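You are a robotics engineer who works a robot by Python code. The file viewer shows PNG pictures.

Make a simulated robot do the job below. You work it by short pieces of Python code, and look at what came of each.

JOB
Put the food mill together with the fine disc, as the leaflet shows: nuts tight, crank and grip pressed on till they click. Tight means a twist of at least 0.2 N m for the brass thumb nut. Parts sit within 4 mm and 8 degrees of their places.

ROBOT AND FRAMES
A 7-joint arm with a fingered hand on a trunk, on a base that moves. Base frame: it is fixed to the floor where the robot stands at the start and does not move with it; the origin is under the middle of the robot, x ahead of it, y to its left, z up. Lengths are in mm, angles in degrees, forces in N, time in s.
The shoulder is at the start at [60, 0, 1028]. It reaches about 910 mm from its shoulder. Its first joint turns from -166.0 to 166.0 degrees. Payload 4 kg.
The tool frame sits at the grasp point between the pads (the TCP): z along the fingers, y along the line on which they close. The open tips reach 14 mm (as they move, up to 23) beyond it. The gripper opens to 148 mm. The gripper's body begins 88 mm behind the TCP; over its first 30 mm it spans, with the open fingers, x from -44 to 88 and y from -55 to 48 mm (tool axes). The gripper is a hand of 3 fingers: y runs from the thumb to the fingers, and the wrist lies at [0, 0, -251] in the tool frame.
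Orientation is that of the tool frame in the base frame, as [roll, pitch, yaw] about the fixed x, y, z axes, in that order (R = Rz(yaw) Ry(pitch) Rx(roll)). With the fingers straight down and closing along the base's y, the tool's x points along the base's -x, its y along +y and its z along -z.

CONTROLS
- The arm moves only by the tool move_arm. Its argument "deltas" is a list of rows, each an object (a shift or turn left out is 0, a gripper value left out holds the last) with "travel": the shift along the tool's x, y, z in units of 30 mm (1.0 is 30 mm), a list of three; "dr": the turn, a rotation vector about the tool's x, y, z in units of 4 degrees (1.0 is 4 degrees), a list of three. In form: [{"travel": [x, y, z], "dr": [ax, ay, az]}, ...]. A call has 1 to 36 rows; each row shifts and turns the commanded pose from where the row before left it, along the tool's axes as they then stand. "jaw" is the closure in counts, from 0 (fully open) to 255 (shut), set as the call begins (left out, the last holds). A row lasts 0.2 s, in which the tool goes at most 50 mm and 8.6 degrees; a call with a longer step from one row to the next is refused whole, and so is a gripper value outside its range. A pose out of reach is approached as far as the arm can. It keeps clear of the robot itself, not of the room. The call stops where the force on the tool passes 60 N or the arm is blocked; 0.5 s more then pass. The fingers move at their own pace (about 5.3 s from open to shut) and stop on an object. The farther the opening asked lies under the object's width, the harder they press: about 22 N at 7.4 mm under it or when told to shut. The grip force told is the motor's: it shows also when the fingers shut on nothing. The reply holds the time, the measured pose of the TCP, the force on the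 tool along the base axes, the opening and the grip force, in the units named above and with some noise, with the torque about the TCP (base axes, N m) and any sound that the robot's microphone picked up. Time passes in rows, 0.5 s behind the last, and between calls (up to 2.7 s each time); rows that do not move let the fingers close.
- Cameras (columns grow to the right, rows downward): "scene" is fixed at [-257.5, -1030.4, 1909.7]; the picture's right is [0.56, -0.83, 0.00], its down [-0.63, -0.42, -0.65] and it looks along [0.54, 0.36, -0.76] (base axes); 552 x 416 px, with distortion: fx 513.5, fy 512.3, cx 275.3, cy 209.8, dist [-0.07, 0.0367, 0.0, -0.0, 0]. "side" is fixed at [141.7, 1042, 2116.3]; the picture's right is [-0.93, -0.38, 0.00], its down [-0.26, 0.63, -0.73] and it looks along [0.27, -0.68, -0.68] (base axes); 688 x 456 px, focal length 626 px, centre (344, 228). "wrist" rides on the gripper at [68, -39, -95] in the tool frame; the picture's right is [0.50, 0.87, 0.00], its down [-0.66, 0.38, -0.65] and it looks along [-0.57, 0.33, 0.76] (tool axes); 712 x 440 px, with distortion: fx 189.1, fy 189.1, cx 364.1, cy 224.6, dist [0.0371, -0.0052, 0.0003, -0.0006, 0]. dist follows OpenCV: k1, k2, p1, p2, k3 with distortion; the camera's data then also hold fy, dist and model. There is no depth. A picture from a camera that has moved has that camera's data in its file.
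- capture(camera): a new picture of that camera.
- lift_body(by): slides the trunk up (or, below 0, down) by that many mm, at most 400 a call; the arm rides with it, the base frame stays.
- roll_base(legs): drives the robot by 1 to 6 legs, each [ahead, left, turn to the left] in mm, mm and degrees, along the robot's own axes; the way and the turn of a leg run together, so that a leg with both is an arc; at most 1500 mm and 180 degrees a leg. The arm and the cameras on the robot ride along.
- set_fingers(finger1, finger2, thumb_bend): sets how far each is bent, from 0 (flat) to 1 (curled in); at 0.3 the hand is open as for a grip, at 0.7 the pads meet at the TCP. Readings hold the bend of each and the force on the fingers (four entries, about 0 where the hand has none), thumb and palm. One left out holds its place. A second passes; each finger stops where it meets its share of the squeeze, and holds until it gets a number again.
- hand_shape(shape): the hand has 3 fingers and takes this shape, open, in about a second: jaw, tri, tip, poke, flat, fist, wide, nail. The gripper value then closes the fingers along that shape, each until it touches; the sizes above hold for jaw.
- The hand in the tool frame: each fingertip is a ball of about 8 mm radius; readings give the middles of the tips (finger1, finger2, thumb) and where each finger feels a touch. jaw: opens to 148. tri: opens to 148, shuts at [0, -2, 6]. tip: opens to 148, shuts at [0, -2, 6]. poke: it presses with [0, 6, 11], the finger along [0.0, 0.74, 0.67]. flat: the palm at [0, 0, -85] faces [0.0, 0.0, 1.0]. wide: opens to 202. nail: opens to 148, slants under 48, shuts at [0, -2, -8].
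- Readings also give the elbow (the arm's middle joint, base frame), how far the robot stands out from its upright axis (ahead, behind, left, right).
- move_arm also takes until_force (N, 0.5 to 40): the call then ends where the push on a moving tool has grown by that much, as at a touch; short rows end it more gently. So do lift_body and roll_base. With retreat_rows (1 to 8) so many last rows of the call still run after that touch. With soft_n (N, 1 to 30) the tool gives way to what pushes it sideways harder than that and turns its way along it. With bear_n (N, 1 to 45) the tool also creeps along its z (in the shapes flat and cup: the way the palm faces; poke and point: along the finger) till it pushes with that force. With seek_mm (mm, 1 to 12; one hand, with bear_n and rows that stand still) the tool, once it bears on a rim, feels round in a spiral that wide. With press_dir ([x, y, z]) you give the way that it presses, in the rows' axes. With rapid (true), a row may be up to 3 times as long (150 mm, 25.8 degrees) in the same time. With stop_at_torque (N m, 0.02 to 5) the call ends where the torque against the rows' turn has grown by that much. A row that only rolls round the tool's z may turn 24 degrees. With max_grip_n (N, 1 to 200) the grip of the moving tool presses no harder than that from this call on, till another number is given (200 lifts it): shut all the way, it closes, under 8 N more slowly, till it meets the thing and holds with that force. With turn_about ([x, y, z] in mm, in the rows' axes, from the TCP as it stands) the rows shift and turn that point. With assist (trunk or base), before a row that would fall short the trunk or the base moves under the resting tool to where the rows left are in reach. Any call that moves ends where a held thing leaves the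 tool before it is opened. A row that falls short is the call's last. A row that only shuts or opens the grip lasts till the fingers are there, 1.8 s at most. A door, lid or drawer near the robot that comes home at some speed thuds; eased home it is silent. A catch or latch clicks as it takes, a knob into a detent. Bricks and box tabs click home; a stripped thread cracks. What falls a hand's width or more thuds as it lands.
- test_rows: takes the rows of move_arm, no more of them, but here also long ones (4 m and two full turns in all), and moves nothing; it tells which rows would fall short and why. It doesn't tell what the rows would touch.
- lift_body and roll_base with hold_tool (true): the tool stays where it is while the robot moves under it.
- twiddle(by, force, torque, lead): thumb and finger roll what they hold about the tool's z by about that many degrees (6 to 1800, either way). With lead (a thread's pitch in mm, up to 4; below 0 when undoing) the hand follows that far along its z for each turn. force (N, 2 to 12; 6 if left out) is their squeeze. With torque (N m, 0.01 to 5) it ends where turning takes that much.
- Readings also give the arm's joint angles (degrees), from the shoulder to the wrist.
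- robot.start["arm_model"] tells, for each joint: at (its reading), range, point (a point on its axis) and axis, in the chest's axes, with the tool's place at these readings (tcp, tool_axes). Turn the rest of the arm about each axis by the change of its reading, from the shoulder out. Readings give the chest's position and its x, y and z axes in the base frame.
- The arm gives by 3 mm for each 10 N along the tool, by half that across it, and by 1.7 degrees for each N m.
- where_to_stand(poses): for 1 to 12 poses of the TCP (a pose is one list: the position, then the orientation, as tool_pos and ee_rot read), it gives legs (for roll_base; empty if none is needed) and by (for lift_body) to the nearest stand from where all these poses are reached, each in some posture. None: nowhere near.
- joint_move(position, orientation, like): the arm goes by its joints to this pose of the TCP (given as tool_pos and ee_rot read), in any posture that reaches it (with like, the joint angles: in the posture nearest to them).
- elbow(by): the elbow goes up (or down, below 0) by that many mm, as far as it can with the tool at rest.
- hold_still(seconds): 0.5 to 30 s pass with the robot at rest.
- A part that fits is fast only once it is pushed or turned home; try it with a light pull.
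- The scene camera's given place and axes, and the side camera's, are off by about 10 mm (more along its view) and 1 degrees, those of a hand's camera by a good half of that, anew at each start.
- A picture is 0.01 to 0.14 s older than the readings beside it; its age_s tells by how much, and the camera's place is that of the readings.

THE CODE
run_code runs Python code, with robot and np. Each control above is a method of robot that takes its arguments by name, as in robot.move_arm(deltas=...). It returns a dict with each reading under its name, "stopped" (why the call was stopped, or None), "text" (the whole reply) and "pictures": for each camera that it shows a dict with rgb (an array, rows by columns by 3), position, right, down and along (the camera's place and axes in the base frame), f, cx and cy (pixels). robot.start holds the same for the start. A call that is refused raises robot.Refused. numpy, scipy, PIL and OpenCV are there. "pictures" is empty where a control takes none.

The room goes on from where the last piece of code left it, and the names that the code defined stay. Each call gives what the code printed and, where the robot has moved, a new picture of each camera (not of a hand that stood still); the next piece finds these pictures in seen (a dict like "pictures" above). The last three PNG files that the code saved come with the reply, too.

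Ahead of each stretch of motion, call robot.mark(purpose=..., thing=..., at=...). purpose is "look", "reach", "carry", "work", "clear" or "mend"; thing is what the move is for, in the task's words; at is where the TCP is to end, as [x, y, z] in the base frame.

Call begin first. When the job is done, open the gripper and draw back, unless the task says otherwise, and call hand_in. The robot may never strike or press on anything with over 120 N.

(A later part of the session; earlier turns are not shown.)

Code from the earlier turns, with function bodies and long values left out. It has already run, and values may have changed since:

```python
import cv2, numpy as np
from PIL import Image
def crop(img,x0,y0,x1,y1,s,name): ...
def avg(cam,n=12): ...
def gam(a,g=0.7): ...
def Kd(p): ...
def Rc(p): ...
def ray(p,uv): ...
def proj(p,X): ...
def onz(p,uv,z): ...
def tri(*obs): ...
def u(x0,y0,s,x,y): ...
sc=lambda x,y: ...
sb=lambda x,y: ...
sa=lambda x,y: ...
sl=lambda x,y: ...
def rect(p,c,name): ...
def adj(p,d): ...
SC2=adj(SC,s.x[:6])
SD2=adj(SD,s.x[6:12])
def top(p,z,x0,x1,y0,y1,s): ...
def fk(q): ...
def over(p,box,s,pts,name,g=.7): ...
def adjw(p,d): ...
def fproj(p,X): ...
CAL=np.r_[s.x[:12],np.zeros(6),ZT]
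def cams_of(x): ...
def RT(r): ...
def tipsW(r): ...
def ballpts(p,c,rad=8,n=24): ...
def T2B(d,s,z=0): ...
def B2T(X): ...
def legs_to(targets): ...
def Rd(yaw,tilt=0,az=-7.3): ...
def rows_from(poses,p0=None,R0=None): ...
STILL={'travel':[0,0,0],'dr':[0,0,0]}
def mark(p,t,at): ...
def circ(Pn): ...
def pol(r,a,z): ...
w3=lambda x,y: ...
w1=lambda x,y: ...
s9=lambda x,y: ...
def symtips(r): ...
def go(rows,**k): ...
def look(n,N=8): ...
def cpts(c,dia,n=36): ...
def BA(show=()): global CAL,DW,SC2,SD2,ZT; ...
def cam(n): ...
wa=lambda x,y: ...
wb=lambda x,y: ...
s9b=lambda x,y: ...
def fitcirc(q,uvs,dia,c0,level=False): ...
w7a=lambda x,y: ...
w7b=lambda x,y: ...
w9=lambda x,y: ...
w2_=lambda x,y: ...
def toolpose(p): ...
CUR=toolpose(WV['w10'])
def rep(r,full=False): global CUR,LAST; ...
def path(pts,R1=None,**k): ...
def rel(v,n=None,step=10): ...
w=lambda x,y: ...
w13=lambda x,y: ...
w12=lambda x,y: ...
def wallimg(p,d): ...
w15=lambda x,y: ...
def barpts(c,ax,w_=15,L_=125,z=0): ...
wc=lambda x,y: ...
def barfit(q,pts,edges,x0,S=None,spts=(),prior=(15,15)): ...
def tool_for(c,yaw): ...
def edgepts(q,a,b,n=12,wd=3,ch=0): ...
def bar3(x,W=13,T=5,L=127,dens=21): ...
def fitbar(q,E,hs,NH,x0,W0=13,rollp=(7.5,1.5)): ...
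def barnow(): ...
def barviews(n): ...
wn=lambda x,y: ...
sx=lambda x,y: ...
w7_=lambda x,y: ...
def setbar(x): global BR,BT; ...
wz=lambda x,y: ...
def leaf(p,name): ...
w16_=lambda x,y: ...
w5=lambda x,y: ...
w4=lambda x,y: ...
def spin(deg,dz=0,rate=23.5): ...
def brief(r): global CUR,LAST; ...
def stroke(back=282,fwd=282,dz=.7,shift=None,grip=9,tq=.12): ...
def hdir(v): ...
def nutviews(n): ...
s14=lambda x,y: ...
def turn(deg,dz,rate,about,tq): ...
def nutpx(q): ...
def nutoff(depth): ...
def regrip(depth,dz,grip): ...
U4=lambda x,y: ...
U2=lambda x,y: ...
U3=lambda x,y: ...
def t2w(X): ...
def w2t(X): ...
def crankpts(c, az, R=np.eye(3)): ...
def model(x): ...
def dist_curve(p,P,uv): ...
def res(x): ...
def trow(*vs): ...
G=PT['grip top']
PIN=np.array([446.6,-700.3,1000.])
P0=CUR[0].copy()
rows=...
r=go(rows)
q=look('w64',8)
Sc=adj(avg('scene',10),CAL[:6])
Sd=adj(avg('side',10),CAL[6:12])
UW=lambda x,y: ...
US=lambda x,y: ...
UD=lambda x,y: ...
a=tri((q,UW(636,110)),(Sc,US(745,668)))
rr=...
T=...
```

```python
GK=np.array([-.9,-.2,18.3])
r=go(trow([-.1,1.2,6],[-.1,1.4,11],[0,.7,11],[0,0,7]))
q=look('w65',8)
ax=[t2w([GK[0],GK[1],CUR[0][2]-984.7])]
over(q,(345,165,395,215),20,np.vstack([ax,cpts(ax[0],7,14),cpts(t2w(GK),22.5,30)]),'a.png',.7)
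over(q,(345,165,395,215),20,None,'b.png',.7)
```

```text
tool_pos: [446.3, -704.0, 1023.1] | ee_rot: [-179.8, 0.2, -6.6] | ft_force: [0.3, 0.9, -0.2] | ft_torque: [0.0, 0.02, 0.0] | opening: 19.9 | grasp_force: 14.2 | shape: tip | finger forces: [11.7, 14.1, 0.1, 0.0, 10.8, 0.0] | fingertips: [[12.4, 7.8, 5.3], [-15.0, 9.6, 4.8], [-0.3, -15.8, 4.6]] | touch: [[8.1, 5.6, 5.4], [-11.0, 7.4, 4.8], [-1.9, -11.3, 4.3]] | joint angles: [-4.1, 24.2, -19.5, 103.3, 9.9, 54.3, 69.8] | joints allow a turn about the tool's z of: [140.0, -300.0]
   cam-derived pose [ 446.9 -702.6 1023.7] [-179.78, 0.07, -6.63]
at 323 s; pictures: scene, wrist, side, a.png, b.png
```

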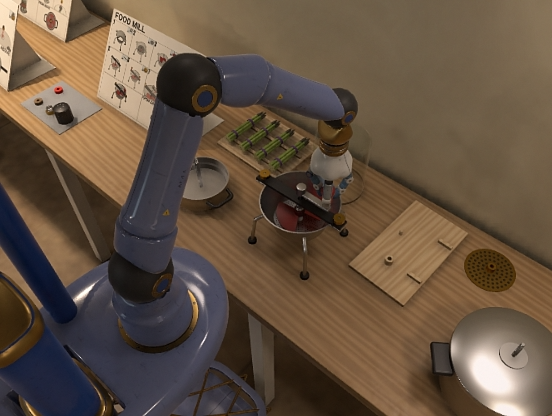

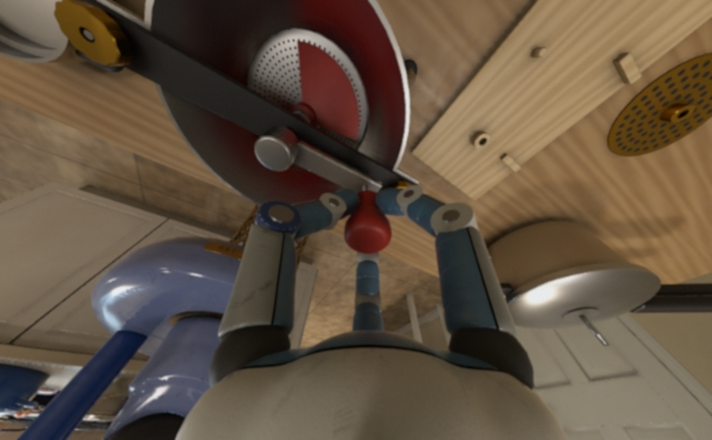

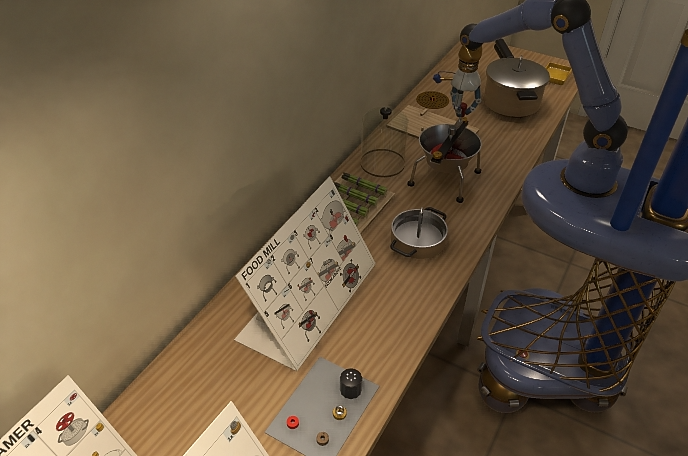

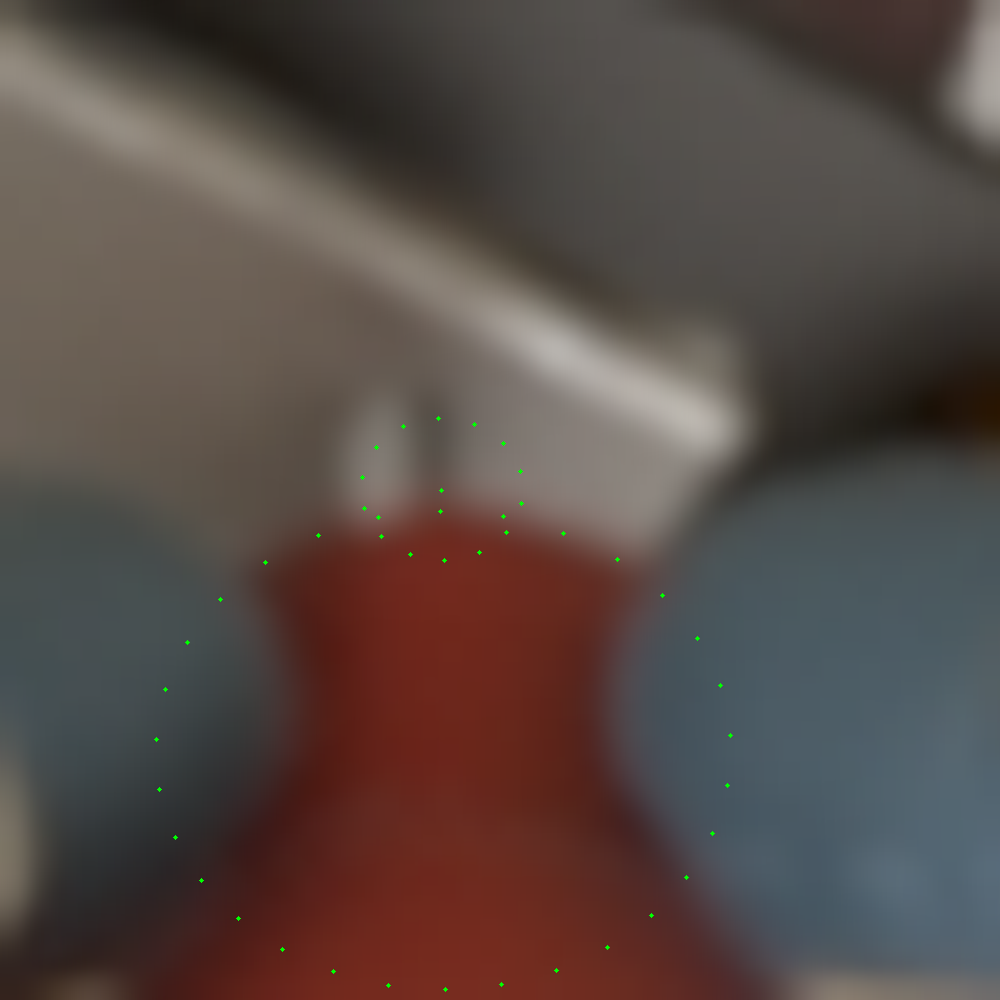

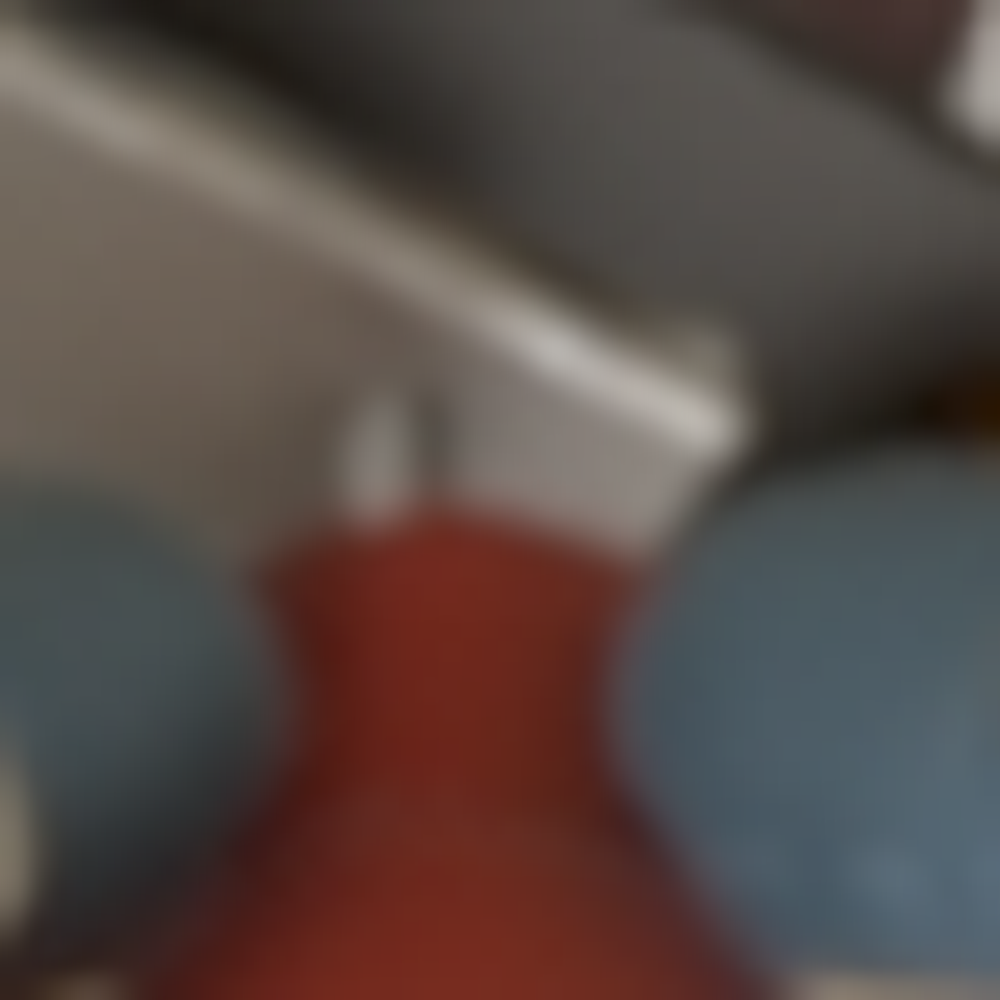

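```python
mark('work','red grip',[446.9,-701.9,1003])
r=rep(robot.move_arm(deltas=trow([.3,-.9,1.5],*[[0,0,1.5]]*16),until_force=5))
q=look('w66',8)
over(q,(320,160,420,260),10,np.vstack([cpts(t2w([0,0,-15.7]),30,24),cpts(t2w([0,0,18.3]),22,24)]),'a.png')
```

```text
tool_pos: [447.5, -702.2, 1001.9] | ee_rot: [-179.7, 0.0, -6.7] | ft_force: [0.1, 0.1, 1.4] | ft_torque: [0.07, 0.02, -0.02] | opening: 19.9 | grasp_force: 14.3 | shape: tip | finger forces: [11.9, 14.5, 0.1, 0.0, 11.6, 0.0] | fingertips: [[12.4, 7.8, 5.3], [-15.0, 9.6, 4.8], [-0.3, -15.8, 4.6]] | touch: [[8.0, 6.4, 4.5], [-10.9, 6.3, 4.7], [-2.1, -10.3, 5.2]] | joint angles: [-3.7, 26.1, -18.9, 104.6, 10.9, 51.1, 69.2] | joints allow a turn about the tool's z of: [140.0, -300.0] | heard: snap | stopped in row 17: the force on the tool changed by as much as was asked; the commanded pose now lies on the row's line, as far along as the tool got
   cam-derived pose [ 447.9 -703.  1002.8] [-179.82, 0.06, -6.57]
at 327 s; pictures: scene, wrist, side, a.png
```

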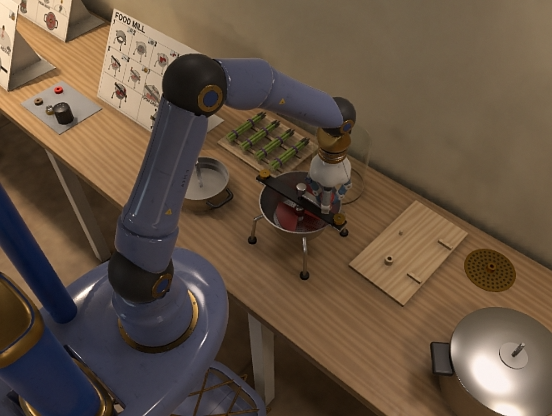

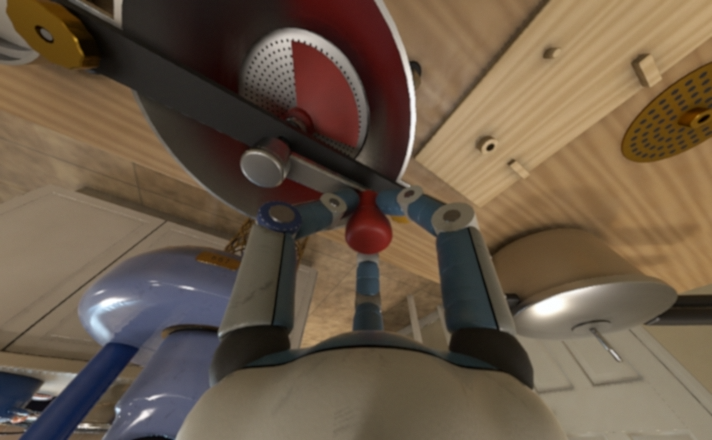

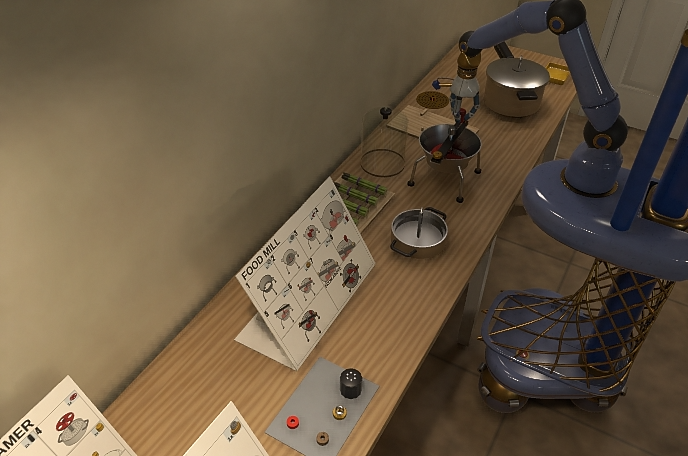

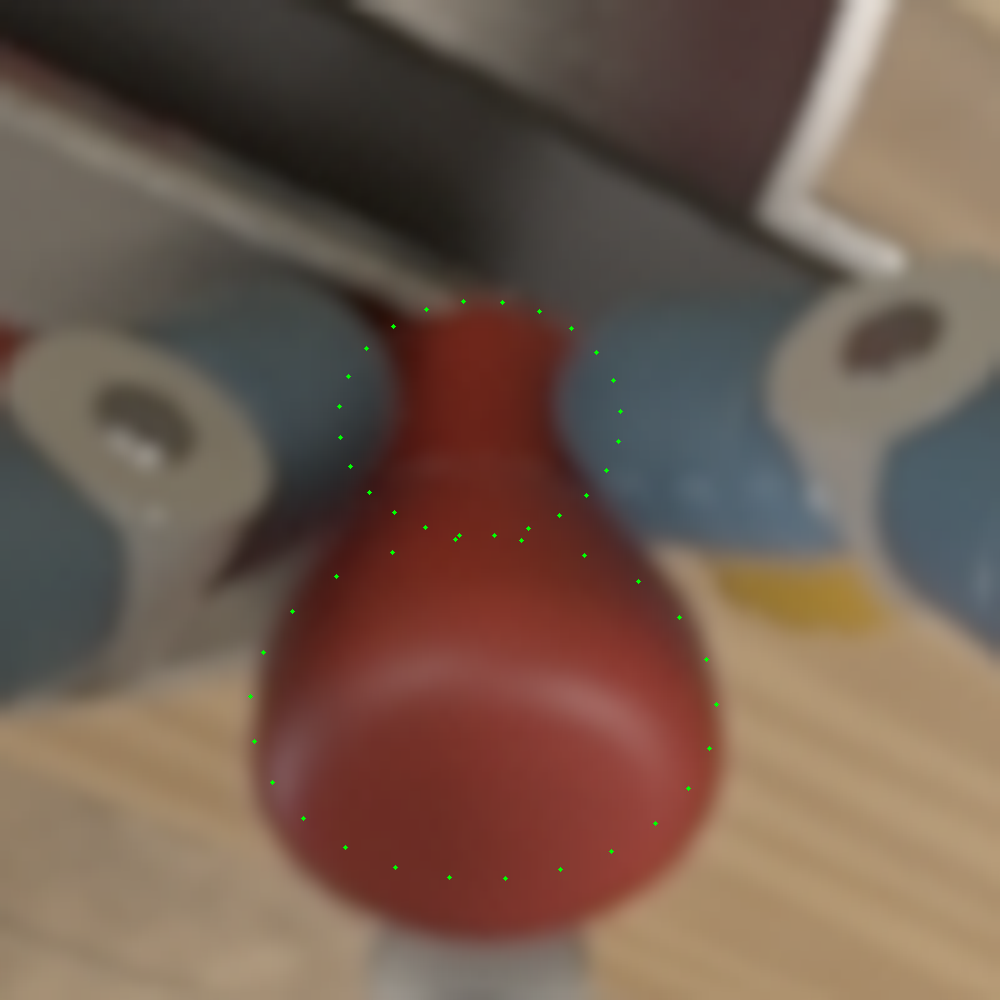

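```python
r=brief(robot.move_arm(deltas=trow(*[[0,0,-.6]]*9),until_force=4.5))
```

```text
328.8 [447.4, -701.3, 1005.8] [ 447.3 -701.2 1006.1] yaw -6.7 j7 69.5 F [0.9, 2.6, -2.2] T [0.03, -0.01, -0.01] op 20.3 ff [10.5, 12.9, 0.1, 0.0, 11.3, 0.1] {'touch': [[9.7, 5.2, 4.6], [-10.1, 7.0, 5.0], [-2.0, -12.5, 5.3]]} None
at 329 s; pictures: scene, wrist, side
```

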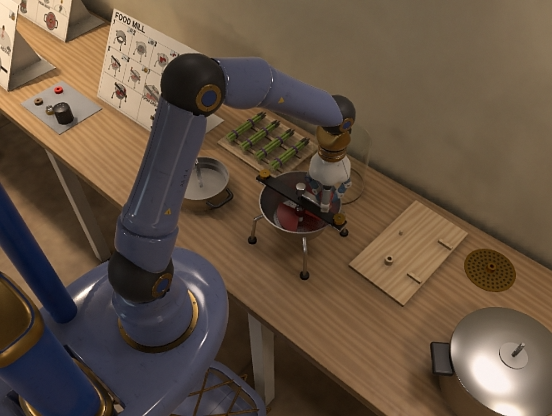

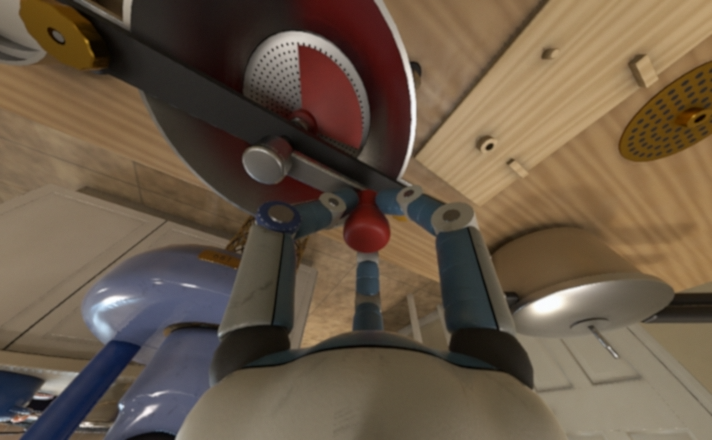

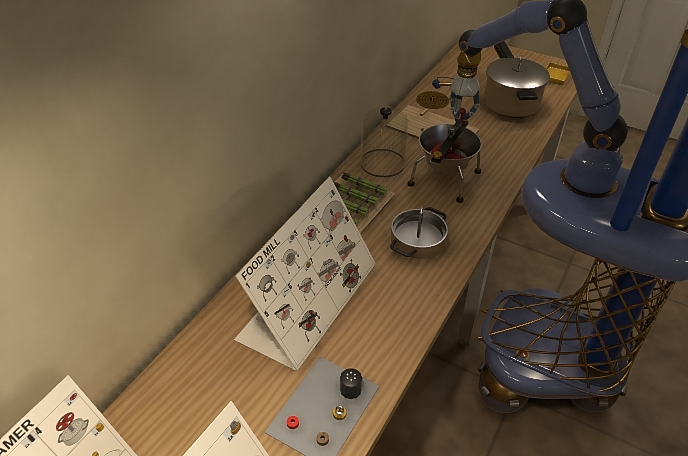

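```python
q=look('w67',8)
over(cam('w66'),(230,90,430,260),5,None,'a.png');over(q,(230,90,430,260),5,None,'b.png')
over(q,(320,160,420,260),10,np.vstack([cpts(t2w([0,0,-15.7]),30,24),cpts(t2w([0,0,18.3]),22,24)]),'c.png')
```

```text
at 329 s; pictures: a.png, b.png, c.png
```

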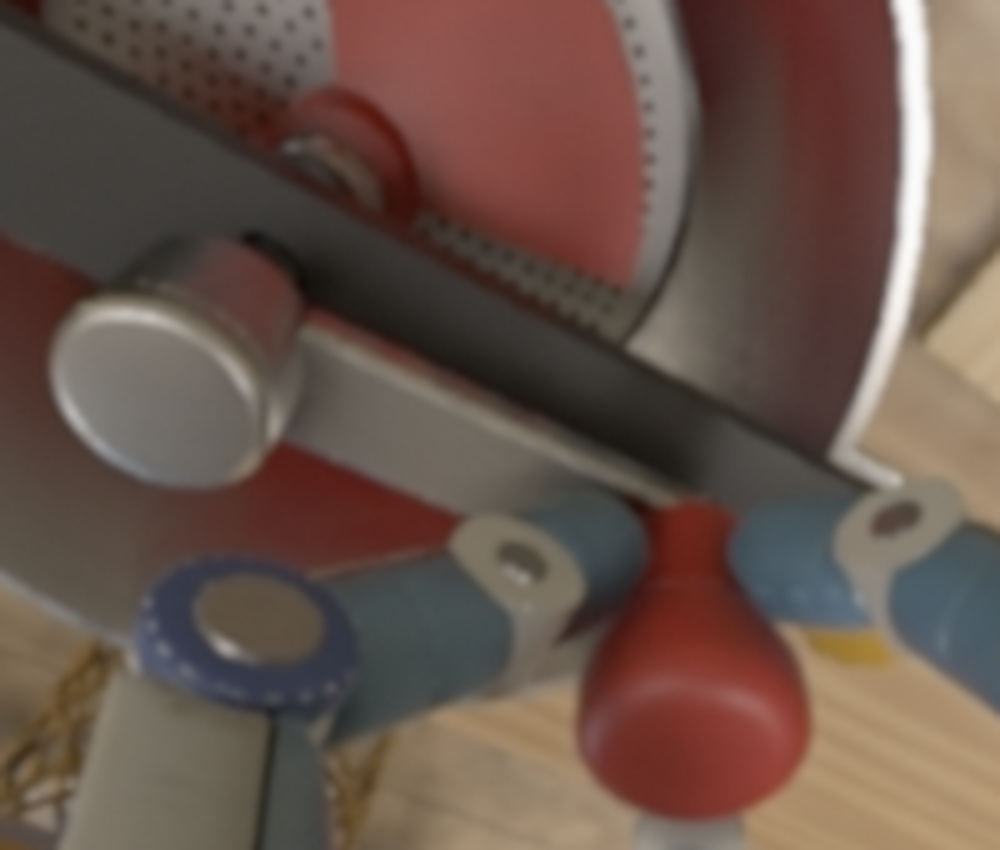

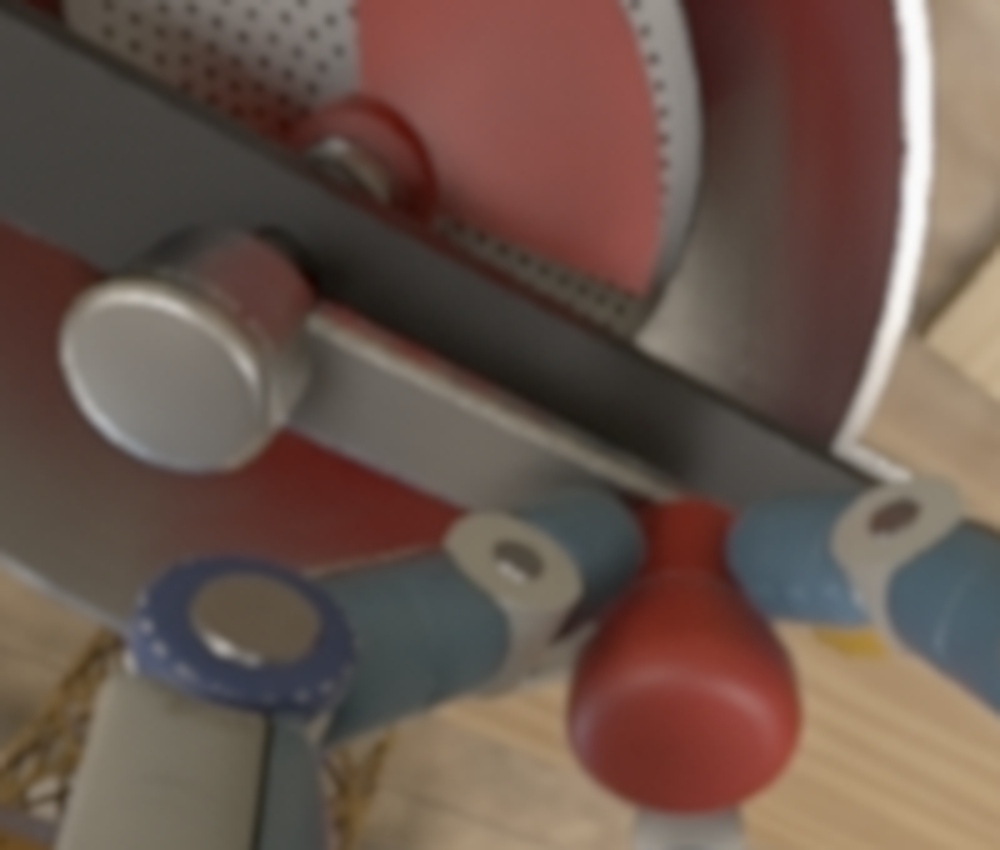

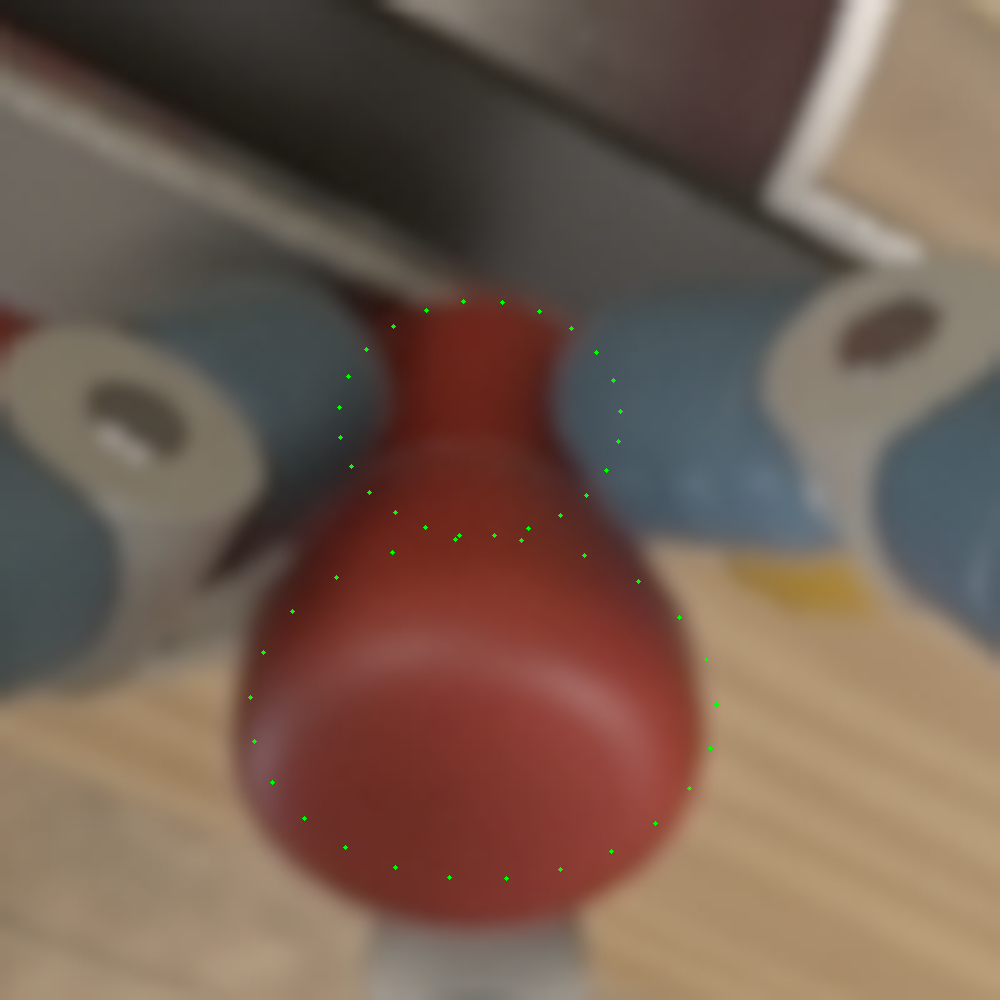

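```python
r=brief(robot.move_arm(deltas=trow(*[[0,0,.9]]*3)))
P0=CUR[0].copy();Pe=np.array([395,-700,1125.])
mark('clear','red grip',Pe)
r=go([STILL]*5+rel([0,0,42],4)+path([P0+[0,0,85],Pe],CUR[1],p0=P0+[0,0,42],step=26),jaw=172)
q=look('w68',8)
Sc=adj(avg('scene',10),CAL[:6]);over(Sc,(245,150,355,285),8,None,'b.png')
Sd=adj(avg('side',10),CAL[6:12]);over(Sd,(400,95,495,205),10,None,'c.png')
over(q,(180,0,480,200),4,None,'a.png')
```

```text
329.9 [447.5, -701.5, 1003.9] [ 447.7 -702.2 1003.6] yaw -6.7 j7 69.3 F [0.6, 3.1, 0.2] T [0.04, -0.05, -0.02] op 20.2 ff [10.8, 13.4, 0.0, 0.0, 11.5, 0.1] {'touch': [[8.4, 5.5, 5.2], [-10.4, 7.5, 5.0], [-1.3, -11.3, 5.1]]} None
tool_pos: [394.8, -699.7, 1125.5] | ee_rot: [-179.8, 0.0, -6.7] | ft_force: [0.5, 0.2, 1.2] | ft_torque: [0.01, -0.06, 0.03] | opening: 48.5 | grasp_force: 0.0 | shape: tip | finger forces: [0.0, 0.0, 0.1, 0.0, 0.0, 0.1] | fingertips: [[27.7, 15.7, 6.4], [-27.0, 15.9, 5.9], [0.7, -31.2, 5.4]] | joint angles: [-6.1, 9.0, -21.7, 104.5, 3.8, 67.2, 72.7] | joints allow a turn about the tool's z of: [100.0, -250.0]
   cam-derived pose [ 393.2 -699.8 1124.8] [-179.75, -0.01, -6.71]
at 335 s; pictures: scene, wrist, side, b.png, c.png, a.png
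```

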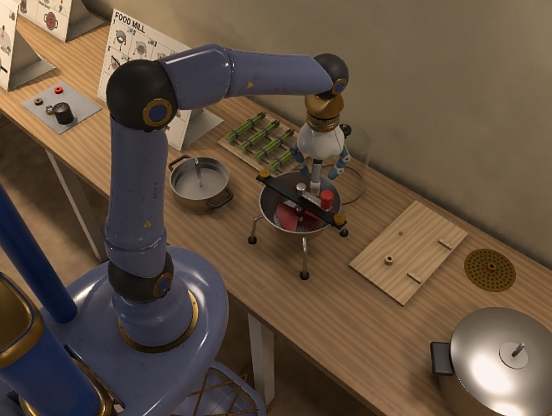

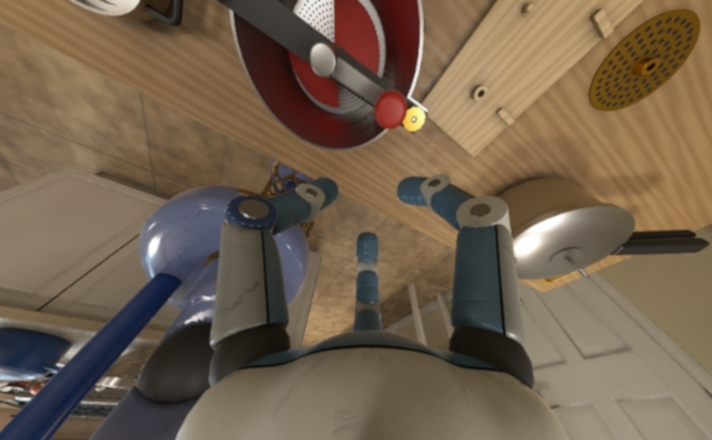

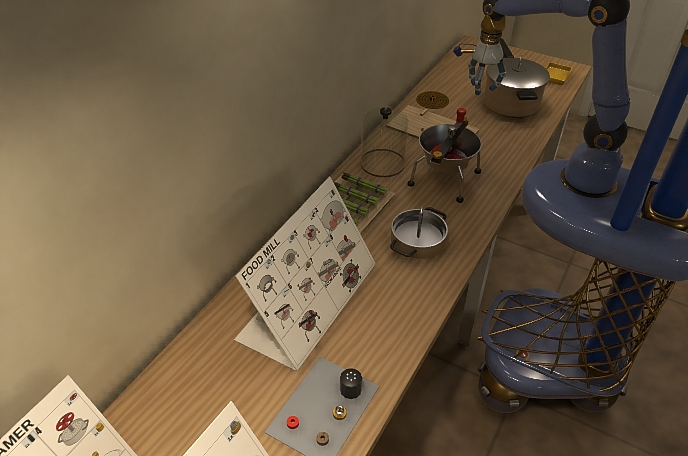

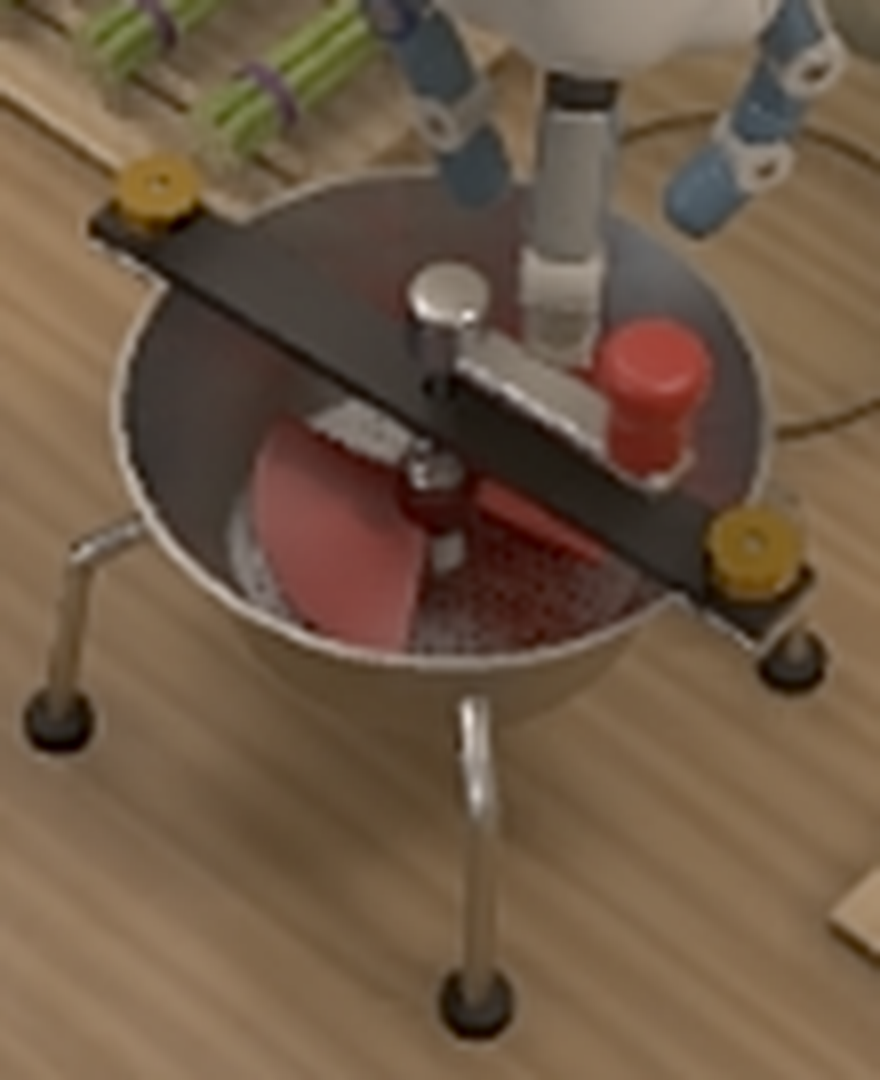

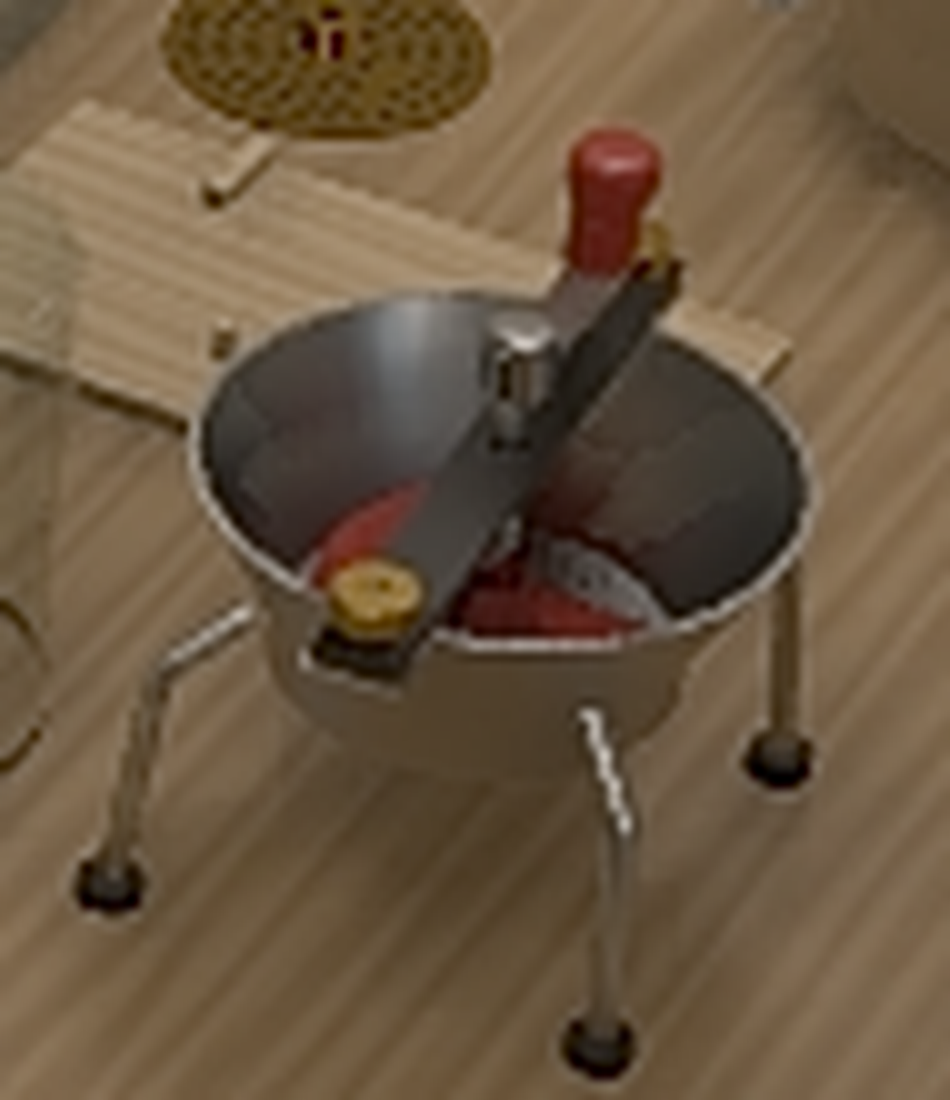

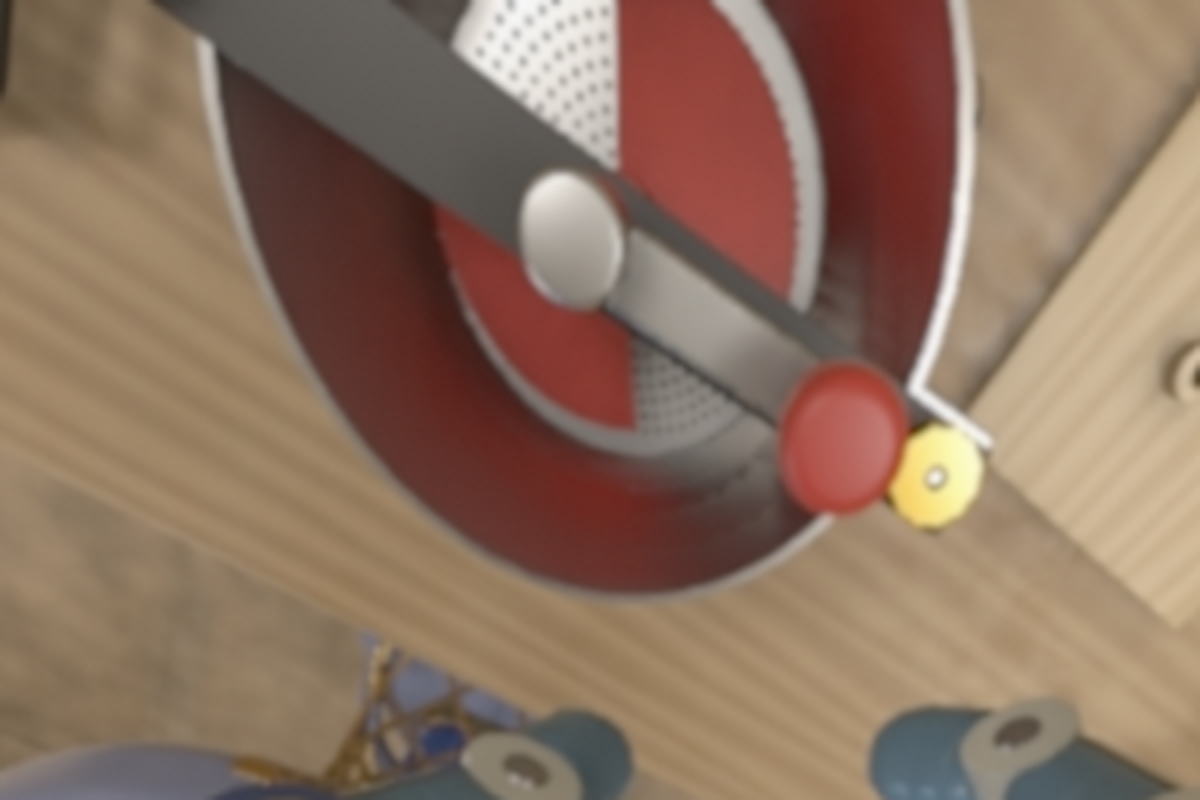

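```python
UW=lambda x,y:u(180,0,4,x,y);US=lambda x,y:u(245,150,8,x,y);UD=lambda x,y:u(400,95,10,x,y)
print('grip top',tri((q,UW(843,440)),(Sc,US(655,357)),(Sd,UD(617,152))))
print('hub top',tri((q,UW(570,241)),(Sc,US(450,293)),(Sd,UD(523,335))))
print('stud R',tri((q,UW(935,478)),(Sc,US(753,543))))
print('stud L',tri((Sc,US(160,182)),(Sd,UD(377,585))))
print('disc',fitcirc(q,[UW(*a) for a in [(765,5),(805,100),(824,200),(816,290),(720,438),(650,456),(580,440),(510,385),(462,305)]],2*np.linalg.norm(onz(q,UW(824,200),881)[:2]-[454.2,-629.5]),[454.2,-629.5,881],level=True))
print([round(float(np.linalg.norm(onz(q,UW(*a),881)[:2]-[454.2,-629.7])),1) for a in [(765,5),(805,100),(824,200),(816,290),(720,438),(650,456),(580,440),(510,385),(462,305),(455,45)]])
for A,B,f in ((SC2,Sc,'a.png'),(SD2,Sd,'b.png')):
    a_=np.asarray(A['rgb'],float);b_=np.asarray(B['rgb'],float)
    im=np.hstack([gam(a_,.8),gam(b_,.8)]).astype(np.uint8)
    Image.fromarray(im).resize((int(im.shape[1]*1.4),int(im.shape[0]*1.4)),Image.LANCZOS).save(f)
```

```text
grip top (array([ 445.3, -701.3, 1025.3]), [1.0, 0.8, 0.4])
hub top (array([ 453. , -629.5,  999.5]), [1.4, 1.5, 1.0])
stud R (array([ 441.4, -740.3,  971.3]), [1.0, 1.0])
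stud L (array([ 466.2, -518.5,  972.5]), [0.1, 0.1])
disc (array([ 452.9, -629.8,  886.4]), array([0., 0.]), np.float64(0.33729728076944976))
[64.6, 63.5, 64.5, 65.1, 66.7, 66.7, 67.2, 67.5, 66.9, 64.0]
at 335 s; pictures: a.png, b.png
```

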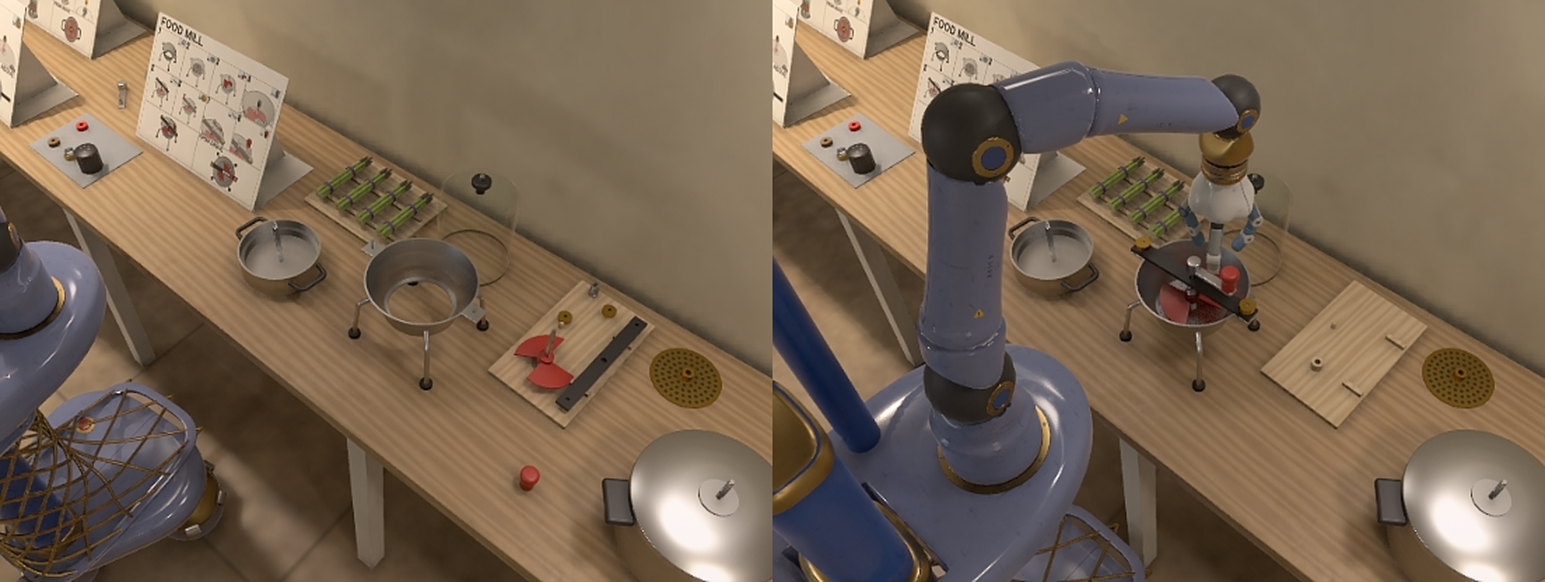

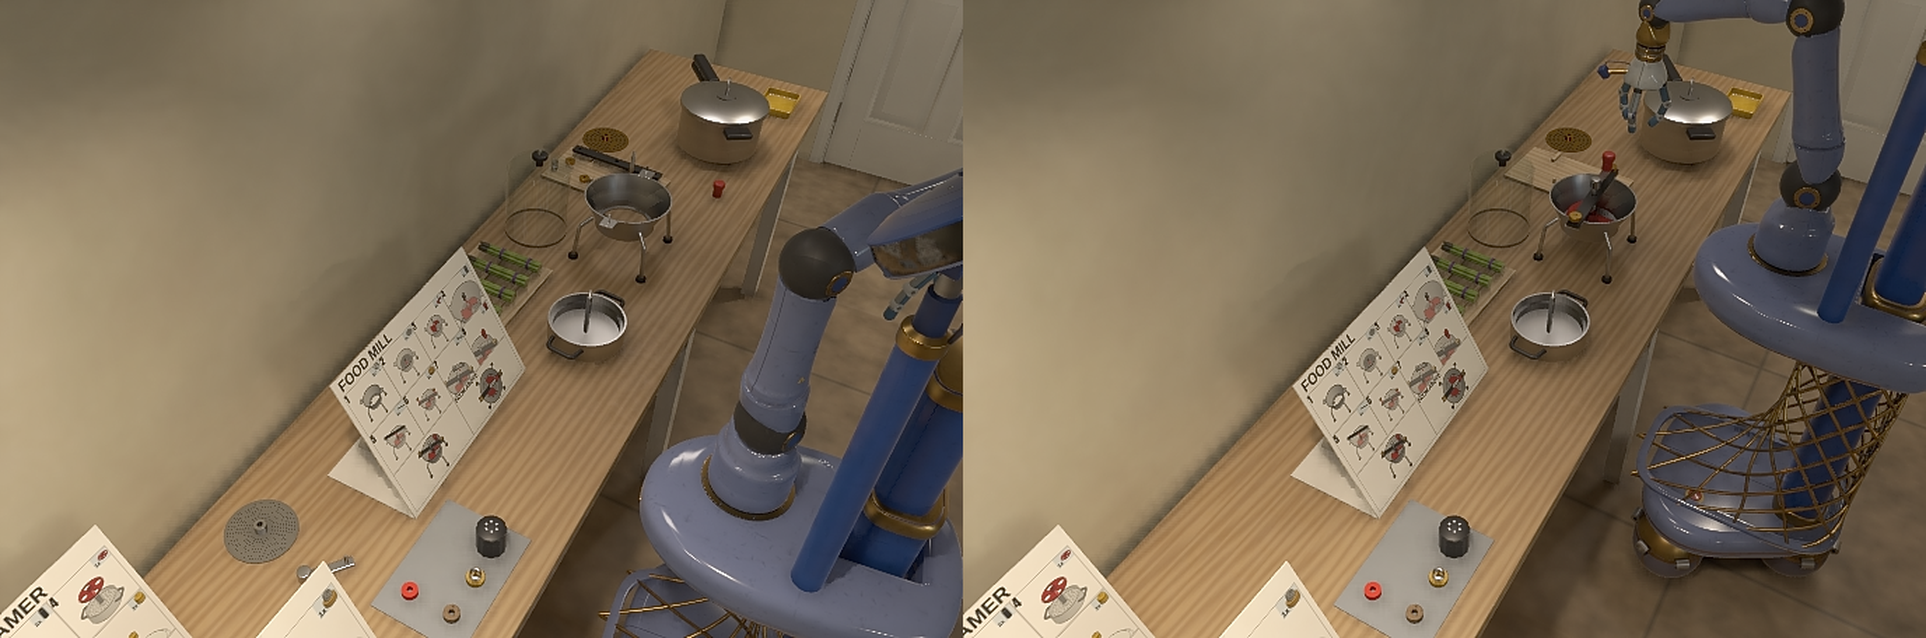

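Request:
hand_in()

```text
Handed in.
```

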